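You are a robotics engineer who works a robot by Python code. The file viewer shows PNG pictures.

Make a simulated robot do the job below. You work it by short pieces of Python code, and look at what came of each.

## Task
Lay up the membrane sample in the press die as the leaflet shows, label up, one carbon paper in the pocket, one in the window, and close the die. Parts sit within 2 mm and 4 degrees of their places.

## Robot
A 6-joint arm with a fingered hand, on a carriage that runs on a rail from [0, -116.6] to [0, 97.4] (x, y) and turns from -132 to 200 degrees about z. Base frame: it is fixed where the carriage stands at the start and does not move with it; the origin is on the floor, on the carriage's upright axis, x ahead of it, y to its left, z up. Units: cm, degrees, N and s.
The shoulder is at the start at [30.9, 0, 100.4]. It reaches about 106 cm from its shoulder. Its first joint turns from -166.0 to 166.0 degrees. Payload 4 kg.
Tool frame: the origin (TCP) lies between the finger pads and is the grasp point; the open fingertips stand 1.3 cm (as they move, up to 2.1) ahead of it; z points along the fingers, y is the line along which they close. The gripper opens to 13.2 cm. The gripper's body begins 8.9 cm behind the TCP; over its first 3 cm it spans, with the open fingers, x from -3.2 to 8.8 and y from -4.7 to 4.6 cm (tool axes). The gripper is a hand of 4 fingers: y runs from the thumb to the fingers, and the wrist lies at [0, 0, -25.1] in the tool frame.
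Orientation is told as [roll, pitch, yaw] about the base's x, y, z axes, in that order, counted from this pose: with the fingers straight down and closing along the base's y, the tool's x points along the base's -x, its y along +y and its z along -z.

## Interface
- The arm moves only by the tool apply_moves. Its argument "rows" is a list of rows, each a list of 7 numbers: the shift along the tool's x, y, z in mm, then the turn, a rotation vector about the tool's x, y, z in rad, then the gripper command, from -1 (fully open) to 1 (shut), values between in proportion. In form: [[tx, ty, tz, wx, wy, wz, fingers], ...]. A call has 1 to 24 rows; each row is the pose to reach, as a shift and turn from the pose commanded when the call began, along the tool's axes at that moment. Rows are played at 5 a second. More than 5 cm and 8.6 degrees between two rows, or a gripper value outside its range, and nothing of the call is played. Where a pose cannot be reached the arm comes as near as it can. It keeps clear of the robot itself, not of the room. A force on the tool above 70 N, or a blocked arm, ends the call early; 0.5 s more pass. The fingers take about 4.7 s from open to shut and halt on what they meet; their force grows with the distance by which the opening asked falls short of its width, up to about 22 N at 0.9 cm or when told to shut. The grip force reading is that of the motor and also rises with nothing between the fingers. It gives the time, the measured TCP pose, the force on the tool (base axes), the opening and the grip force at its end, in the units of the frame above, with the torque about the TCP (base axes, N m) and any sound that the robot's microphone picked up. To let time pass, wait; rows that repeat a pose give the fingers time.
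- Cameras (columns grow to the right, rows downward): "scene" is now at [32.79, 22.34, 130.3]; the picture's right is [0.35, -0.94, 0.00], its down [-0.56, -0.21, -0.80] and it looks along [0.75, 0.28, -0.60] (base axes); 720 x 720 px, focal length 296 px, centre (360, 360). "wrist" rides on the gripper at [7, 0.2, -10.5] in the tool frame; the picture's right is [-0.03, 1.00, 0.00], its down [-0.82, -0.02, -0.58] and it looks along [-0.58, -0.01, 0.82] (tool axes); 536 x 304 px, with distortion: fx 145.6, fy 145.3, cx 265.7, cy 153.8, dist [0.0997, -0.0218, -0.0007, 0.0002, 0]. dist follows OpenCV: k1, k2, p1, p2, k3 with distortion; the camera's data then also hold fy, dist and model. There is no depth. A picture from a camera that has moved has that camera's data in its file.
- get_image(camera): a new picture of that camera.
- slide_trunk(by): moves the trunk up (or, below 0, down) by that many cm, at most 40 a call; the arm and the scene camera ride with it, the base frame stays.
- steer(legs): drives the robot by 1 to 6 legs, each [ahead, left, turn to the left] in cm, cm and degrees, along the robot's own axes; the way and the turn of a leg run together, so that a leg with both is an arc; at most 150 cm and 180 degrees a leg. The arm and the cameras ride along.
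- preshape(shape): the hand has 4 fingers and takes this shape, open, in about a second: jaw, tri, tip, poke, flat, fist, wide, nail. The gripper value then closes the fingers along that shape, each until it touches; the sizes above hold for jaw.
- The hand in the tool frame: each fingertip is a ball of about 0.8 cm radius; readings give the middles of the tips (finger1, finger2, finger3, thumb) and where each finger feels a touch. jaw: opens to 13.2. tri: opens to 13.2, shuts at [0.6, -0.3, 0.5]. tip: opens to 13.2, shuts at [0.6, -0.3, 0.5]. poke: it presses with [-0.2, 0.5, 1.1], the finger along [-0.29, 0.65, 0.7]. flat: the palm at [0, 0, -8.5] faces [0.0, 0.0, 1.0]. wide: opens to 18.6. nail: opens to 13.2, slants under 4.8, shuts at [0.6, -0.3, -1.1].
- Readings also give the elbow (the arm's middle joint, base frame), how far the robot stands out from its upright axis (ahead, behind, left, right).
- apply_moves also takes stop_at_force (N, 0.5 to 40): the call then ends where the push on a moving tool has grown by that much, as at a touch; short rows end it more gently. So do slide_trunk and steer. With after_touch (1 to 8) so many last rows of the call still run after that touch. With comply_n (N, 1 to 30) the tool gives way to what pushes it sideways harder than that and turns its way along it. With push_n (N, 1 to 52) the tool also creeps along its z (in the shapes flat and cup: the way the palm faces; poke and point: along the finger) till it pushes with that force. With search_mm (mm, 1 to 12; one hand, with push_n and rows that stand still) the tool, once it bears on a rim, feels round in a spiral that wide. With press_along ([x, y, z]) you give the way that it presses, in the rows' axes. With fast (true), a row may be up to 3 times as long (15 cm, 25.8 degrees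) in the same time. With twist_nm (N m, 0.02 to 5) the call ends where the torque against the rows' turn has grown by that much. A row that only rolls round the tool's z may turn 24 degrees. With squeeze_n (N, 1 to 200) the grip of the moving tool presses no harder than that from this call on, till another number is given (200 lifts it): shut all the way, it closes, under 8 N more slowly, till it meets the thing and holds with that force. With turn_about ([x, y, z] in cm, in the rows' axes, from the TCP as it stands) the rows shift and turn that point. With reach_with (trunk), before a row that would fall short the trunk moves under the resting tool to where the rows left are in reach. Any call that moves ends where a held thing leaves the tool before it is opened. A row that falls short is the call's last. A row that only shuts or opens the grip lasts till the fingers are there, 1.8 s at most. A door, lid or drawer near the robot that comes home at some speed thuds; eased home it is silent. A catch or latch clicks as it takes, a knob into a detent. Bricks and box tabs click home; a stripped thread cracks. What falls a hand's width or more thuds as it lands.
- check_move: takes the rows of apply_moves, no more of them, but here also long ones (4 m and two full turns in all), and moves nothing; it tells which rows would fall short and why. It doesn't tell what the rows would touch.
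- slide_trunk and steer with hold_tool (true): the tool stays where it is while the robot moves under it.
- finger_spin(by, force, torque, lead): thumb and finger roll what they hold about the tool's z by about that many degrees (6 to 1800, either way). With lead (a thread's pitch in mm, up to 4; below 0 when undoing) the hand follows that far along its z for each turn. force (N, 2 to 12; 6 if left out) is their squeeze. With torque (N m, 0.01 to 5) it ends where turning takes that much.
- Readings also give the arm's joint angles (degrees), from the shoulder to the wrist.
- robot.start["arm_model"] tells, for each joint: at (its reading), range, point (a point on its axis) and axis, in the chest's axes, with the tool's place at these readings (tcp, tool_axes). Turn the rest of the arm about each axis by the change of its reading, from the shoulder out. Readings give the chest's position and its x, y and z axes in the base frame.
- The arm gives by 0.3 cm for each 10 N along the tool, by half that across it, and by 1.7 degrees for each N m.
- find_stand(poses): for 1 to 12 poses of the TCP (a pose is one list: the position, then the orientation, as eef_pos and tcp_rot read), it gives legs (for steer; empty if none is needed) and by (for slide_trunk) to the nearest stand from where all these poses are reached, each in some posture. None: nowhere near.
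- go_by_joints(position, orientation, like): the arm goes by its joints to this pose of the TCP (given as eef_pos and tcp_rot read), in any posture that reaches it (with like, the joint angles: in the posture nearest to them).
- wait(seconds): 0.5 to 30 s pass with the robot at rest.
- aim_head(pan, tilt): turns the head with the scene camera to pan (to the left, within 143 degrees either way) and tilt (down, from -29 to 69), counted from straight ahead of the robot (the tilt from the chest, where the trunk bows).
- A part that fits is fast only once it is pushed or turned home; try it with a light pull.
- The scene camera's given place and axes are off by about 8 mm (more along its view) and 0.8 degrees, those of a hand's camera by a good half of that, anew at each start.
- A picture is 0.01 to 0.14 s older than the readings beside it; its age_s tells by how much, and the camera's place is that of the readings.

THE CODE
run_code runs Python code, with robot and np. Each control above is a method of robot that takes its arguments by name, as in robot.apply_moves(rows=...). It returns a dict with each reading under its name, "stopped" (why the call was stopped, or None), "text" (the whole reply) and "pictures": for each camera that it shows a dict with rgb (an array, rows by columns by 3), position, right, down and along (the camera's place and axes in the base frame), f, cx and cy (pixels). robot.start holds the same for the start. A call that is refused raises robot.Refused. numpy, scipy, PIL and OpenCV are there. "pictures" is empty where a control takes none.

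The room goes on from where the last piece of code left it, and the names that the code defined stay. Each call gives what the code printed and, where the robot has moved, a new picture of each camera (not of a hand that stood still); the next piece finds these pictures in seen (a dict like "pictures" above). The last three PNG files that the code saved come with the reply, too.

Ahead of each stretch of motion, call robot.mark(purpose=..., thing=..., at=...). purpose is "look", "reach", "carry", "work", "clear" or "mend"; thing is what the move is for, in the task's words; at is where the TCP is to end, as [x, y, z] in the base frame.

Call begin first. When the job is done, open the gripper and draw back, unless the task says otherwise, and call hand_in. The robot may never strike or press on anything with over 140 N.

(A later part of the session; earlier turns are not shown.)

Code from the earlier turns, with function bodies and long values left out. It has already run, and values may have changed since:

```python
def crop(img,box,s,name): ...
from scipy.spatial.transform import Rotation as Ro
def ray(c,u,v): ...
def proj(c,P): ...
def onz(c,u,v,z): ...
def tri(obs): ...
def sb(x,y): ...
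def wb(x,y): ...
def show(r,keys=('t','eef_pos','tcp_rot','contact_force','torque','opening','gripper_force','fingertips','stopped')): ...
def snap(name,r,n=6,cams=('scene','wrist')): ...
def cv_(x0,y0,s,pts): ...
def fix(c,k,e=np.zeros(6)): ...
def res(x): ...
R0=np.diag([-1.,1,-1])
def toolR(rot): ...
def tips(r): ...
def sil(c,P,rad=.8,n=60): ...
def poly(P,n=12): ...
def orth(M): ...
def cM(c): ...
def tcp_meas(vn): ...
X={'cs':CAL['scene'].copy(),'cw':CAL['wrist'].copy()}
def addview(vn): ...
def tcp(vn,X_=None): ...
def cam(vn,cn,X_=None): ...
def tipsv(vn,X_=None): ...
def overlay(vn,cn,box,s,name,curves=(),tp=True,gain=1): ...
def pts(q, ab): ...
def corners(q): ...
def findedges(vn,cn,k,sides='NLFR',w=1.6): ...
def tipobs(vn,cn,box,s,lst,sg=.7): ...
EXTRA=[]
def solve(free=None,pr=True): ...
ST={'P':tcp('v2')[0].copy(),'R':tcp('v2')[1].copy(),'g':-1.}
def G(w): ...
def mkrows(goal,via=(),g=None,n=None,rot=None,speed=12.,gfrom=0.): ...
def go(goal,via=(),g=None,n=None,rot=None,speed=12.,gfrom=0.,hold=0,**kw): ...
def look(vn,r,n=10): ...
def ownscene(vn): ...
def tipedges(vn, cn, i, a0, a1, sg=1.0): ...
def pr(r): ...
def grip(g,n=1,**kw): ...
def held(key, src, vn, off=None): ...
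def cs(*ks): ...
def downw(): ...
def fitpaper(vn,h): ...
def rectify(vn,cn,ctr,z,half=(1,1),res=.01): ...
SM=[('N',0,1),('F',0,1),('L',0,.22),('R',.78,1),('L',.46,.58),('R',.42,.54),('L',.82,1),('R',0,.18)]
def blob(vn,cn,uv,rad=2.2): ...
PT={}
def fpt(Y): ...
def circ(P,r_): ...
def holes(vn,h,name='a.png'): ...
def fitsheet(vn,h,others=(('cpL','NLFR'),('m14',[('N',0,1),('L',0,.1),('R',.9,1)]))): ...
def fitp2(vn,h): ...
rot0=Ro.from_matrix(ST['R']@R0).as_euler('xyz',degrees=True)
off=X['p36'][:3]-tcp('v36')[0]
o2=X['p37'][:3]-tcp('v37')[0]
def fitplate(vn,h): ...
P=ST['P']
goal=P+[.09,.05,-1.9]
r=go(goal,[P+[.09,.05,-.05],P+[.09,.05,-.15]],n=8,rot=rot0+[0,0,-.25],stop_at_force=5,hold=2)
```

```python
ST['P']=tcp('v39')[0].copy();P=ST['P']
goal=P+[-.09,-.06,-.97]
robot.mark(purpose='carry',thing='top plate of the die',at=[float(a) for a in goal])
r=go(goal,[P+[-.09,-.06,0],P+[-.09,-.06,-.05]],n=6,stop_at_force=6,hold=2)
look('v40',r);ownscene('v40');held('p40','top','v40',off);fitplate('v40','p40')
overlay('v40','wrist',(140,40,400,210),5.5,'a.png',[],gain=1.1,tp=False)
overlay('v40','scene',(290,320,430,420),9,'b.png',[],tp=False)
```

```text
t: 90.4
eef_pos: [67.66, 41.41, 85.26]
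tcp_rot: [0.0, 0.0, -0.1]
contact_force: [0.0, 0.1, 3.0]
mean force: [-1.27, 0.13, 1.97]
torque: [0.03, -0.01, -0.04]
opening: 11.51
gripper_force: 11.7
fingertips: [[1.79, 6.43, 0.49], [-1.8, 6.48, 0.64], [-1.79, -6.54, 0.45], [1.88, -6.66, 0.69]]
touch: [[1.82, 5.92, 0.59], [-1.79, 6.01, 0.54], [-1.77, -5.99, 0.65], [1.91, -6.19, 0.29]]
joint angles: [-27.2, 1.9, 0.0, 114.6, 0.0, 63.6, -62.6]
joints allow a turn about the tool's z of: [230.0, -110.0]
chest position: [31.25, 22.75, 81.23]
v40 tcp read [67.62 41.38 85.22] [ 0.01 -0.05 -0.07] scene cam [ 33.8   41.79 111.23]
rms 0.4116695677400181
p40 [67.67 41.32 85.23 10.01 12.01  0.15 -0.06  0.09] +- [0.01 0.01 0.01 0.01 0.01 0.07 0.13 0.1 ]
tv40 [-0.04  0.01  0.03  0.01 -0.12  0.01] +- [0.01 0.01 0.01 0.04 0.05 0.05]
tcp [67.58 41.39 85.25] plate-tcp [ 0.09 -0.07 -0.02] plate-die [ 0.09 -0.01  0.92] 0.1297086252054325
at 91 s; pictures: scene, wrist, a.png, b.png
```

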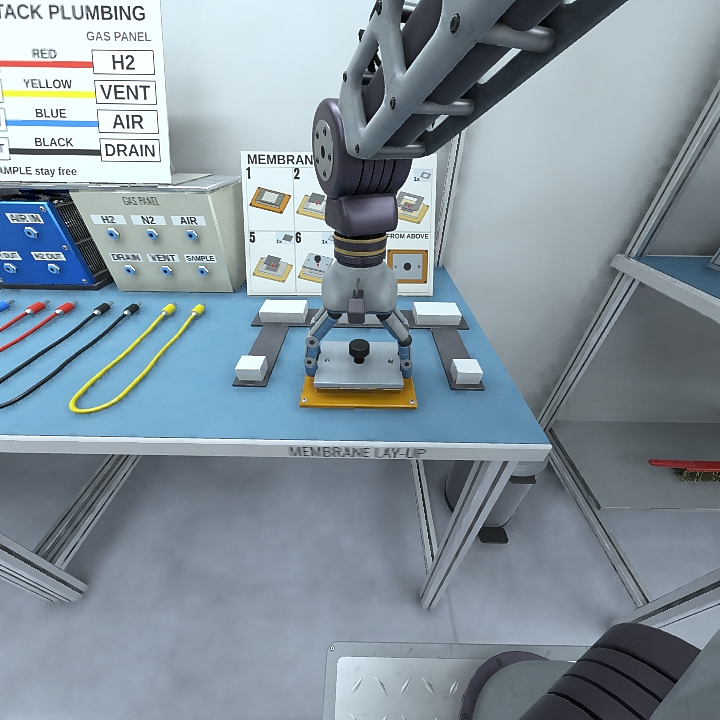

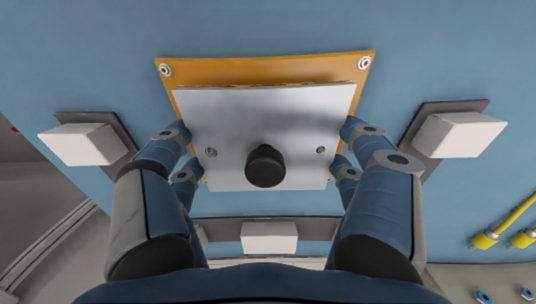

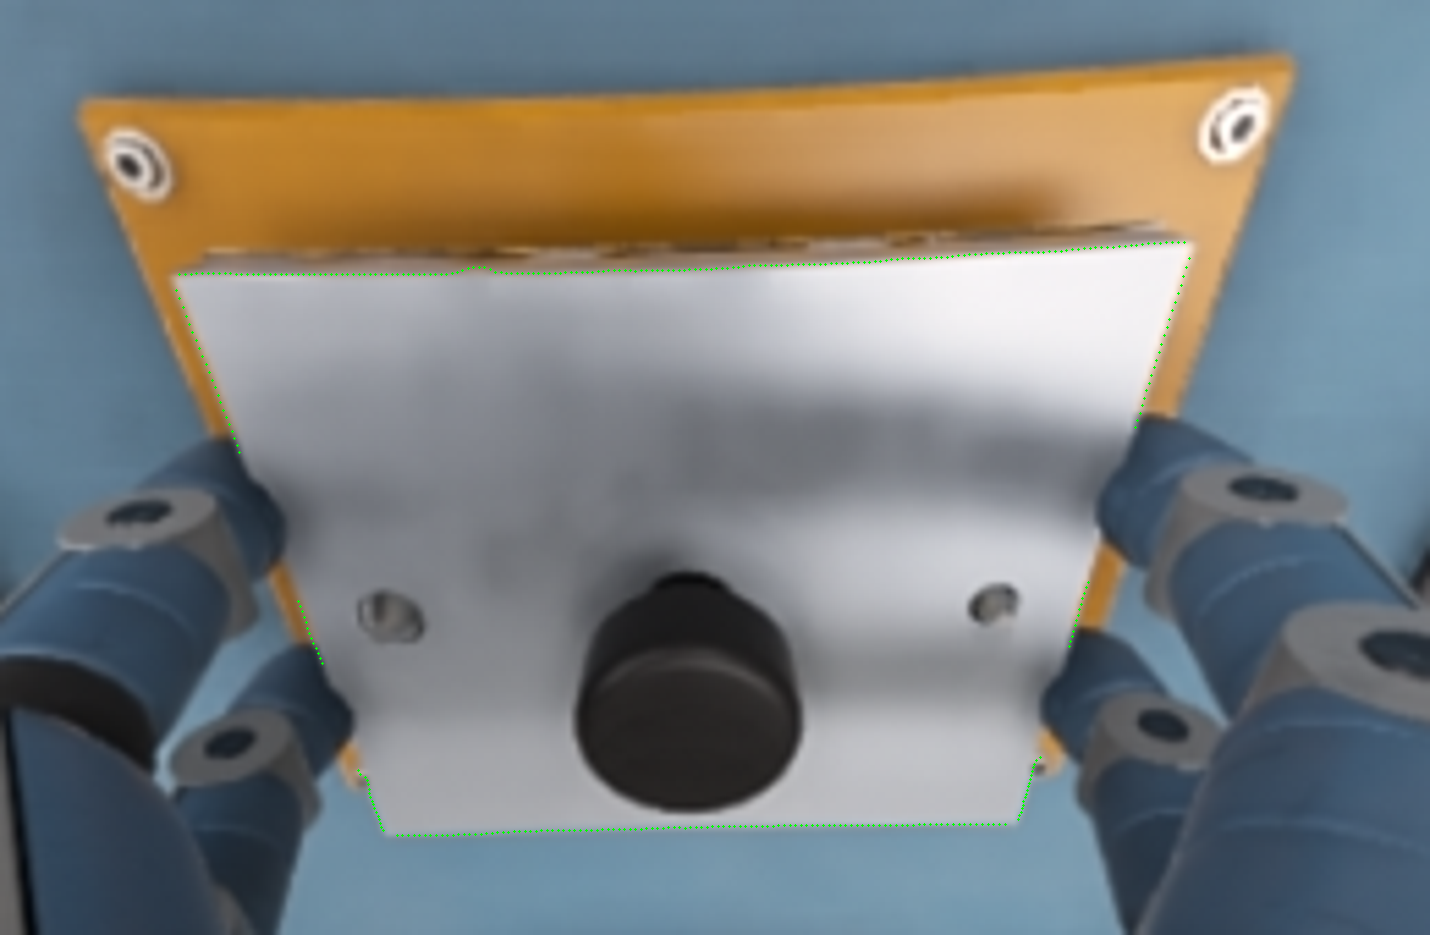

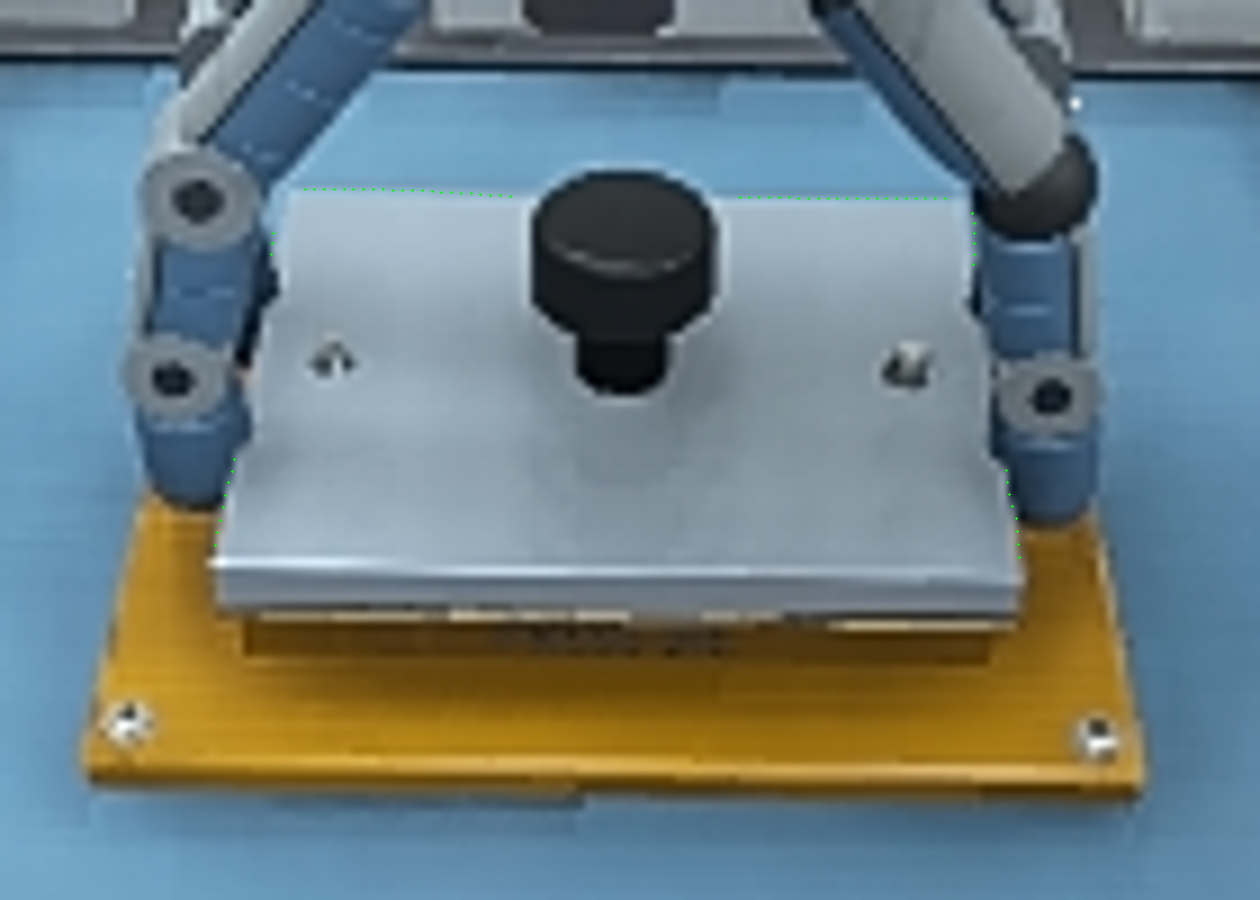

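```python
ST['P']=tcp('v40')[0].copy();P=ST['P']
goal=np.array([63.,39.,98.])
robot.mark(purpose='clear',thing='top plate of the die',at=[float(a) for a in goal])
r=grip(-1)
look('v41',r);ownscene('v41');held('p41','top','v41',off);fitplate('v41','p41')
r=go(goal,[[P[0],P[1],91],[P[0],P[1],95]],n=9)
look('v42',r);ownscene('v42')
overlay('v42','scene',(290,320,430,420),9,'a.png',[],tp=False)
overlay('v42','wrist',(190,70,370,200),7,'b.png',[],tp=False,gain=1.1)
overlay('v41','wrist',(140,40,400,210),5,'c.png',[],gain=1.1,tp=False)
```

```text
t: 92.8
eef_pos: [67.65, 41.54, 85.39]
tcp_rot: [-0.1, 0.0, 0.0]
contact_force: [0.6, 0.2, 0.0]
mean force: [-0.19, 0.0, -0.59]
torque: [-0.02, 0.0, 0.01]
opening: 13.14
gripper_force: 0.0
fingertips: [[1.88, 7.4, 0.47], [-1.79, 7.39, 0.47], [-1.87, -7.39, 0.42], [1.87, -7.51, 0.48]]
chest position: [31.26, 22.74, 81.23]
v41 tcp read [67.59 41.48 85.27] [-0.12 -0.1  -0.05] scene cam [ 33.81  41.79 111.23]
rms 0.412073682038817
p41 [67.68 41.33 85.2  10.01 12.01  0.11 -0.3   0.22] +- [0.01 0.01 0.01 0.01 0.01 0.07 0.13 0.09]
tv41 [-0.   -0.09  0.03  0.08 -0.06 -0.03] +- [0.01 0.01 0.01 0.05 0.05 0.05]
tcp [67.59 41.39 85.3 ] plate-tcp [ 0.09 -0.06 -0.11] plate-die [ 0.1  -0.    0.89] 0.09218445430448026
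t: 94.9
eef_pos: [63.01, 39.21, 97.92]
tcp_rot: [0.0, -0.1, 0.0]
contact_force: [-0.2, -0.3, 0.4]
torque: [0.01, 0.03, -0.03]
opening: 13.14
gripper_force: 0.1
fingertips: [[1.88, 7.4, 0.47], [-1.79, 7.39, 0.47], [-1.87, -7.39, 0.42], [1.87, -7.51, 0.48]]
joint angles: [-27.3, -8.3, 0.0, 105.4, -0.1, 82.8, -62.6]
joints allow a turn about the tool's z of: [230.0, -110.0]
chest position: [31.25, 22.74, 81.23]
v42 tcp read [63.   39.12 97.91] [ 0.02 -0.19 -0.02] scene cam [ 33.8   41.78 111.23]
at 95 s; pictures: scene, wrist, a.png, b.png, c.png
```

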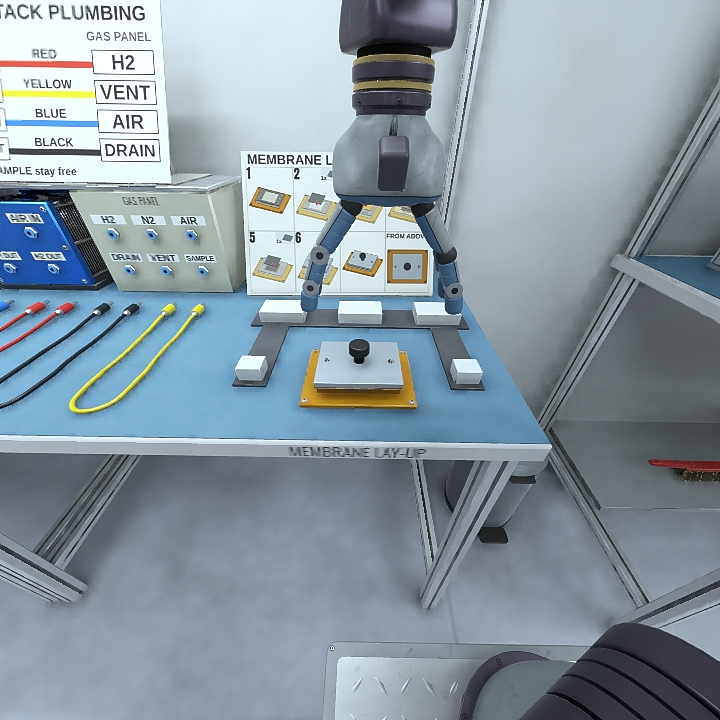

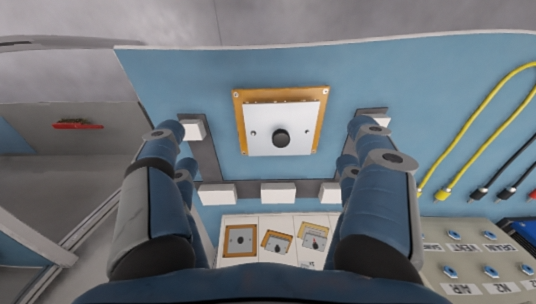

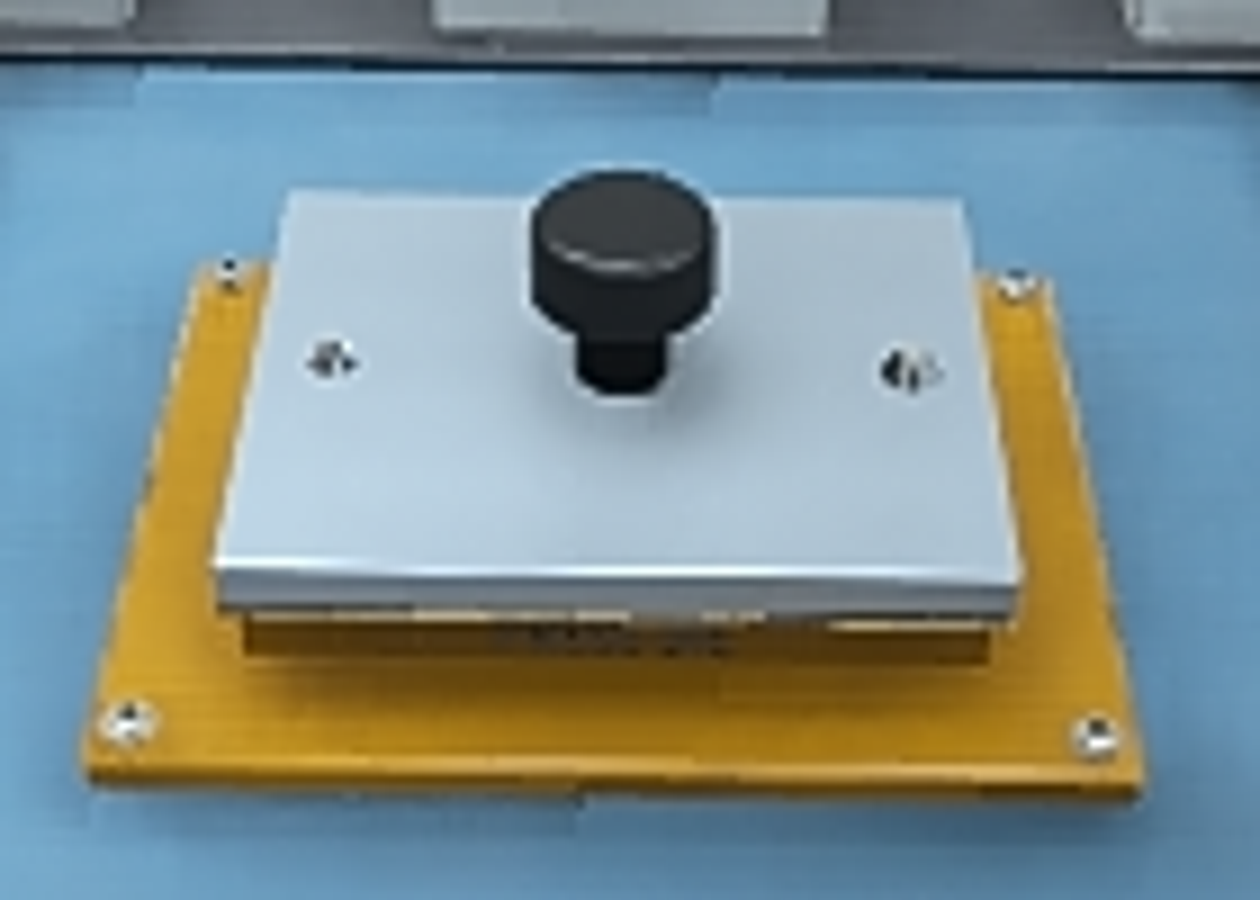

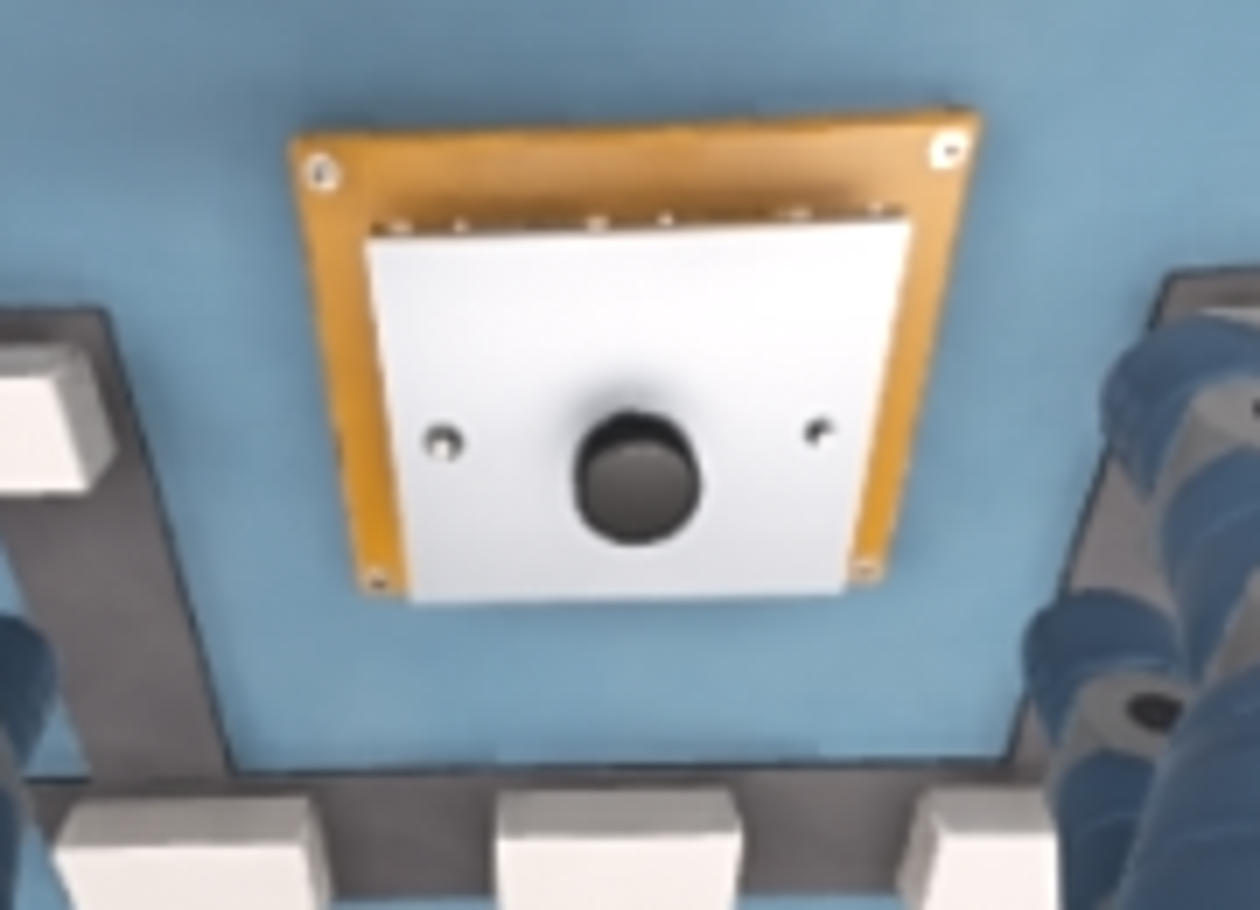

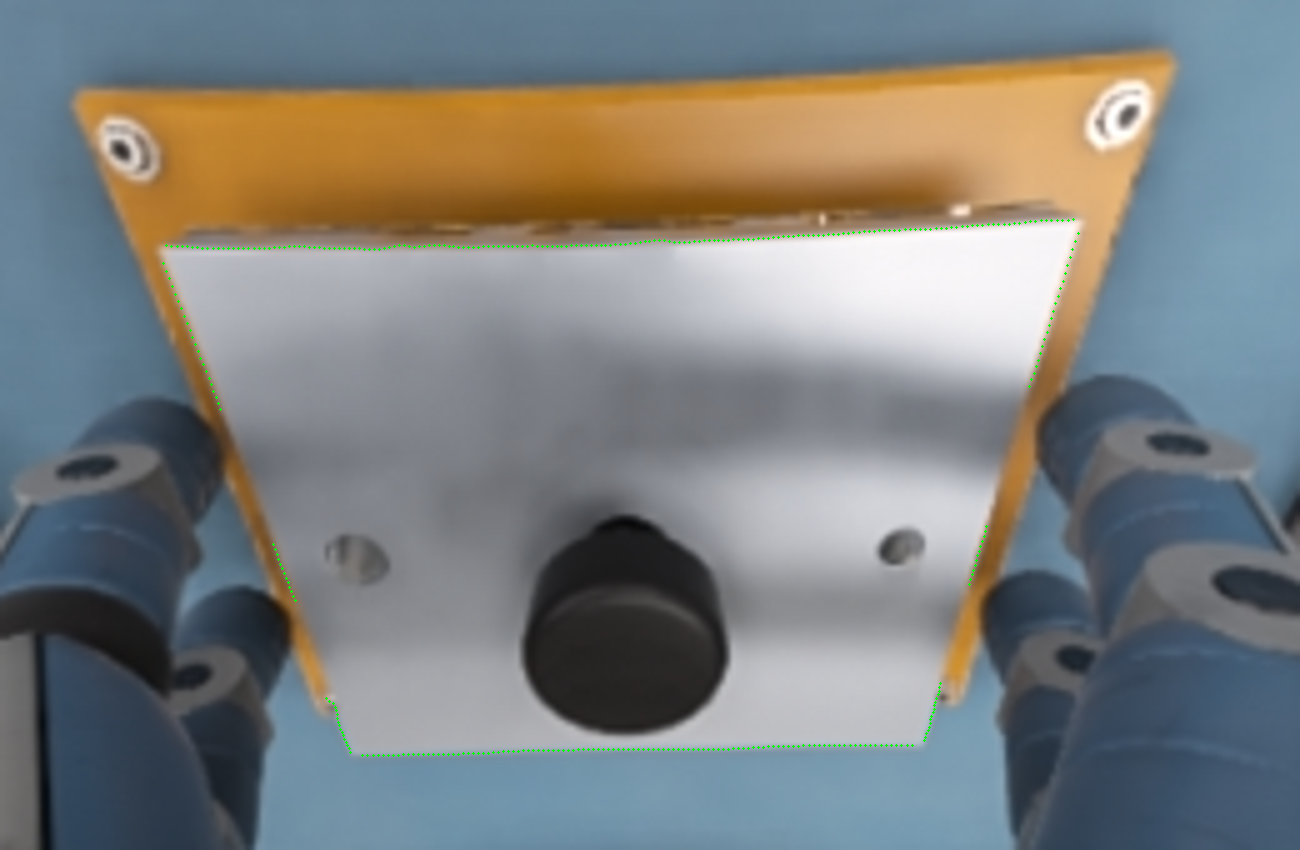

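Request:
hand_in()

```text
Handed in.
```

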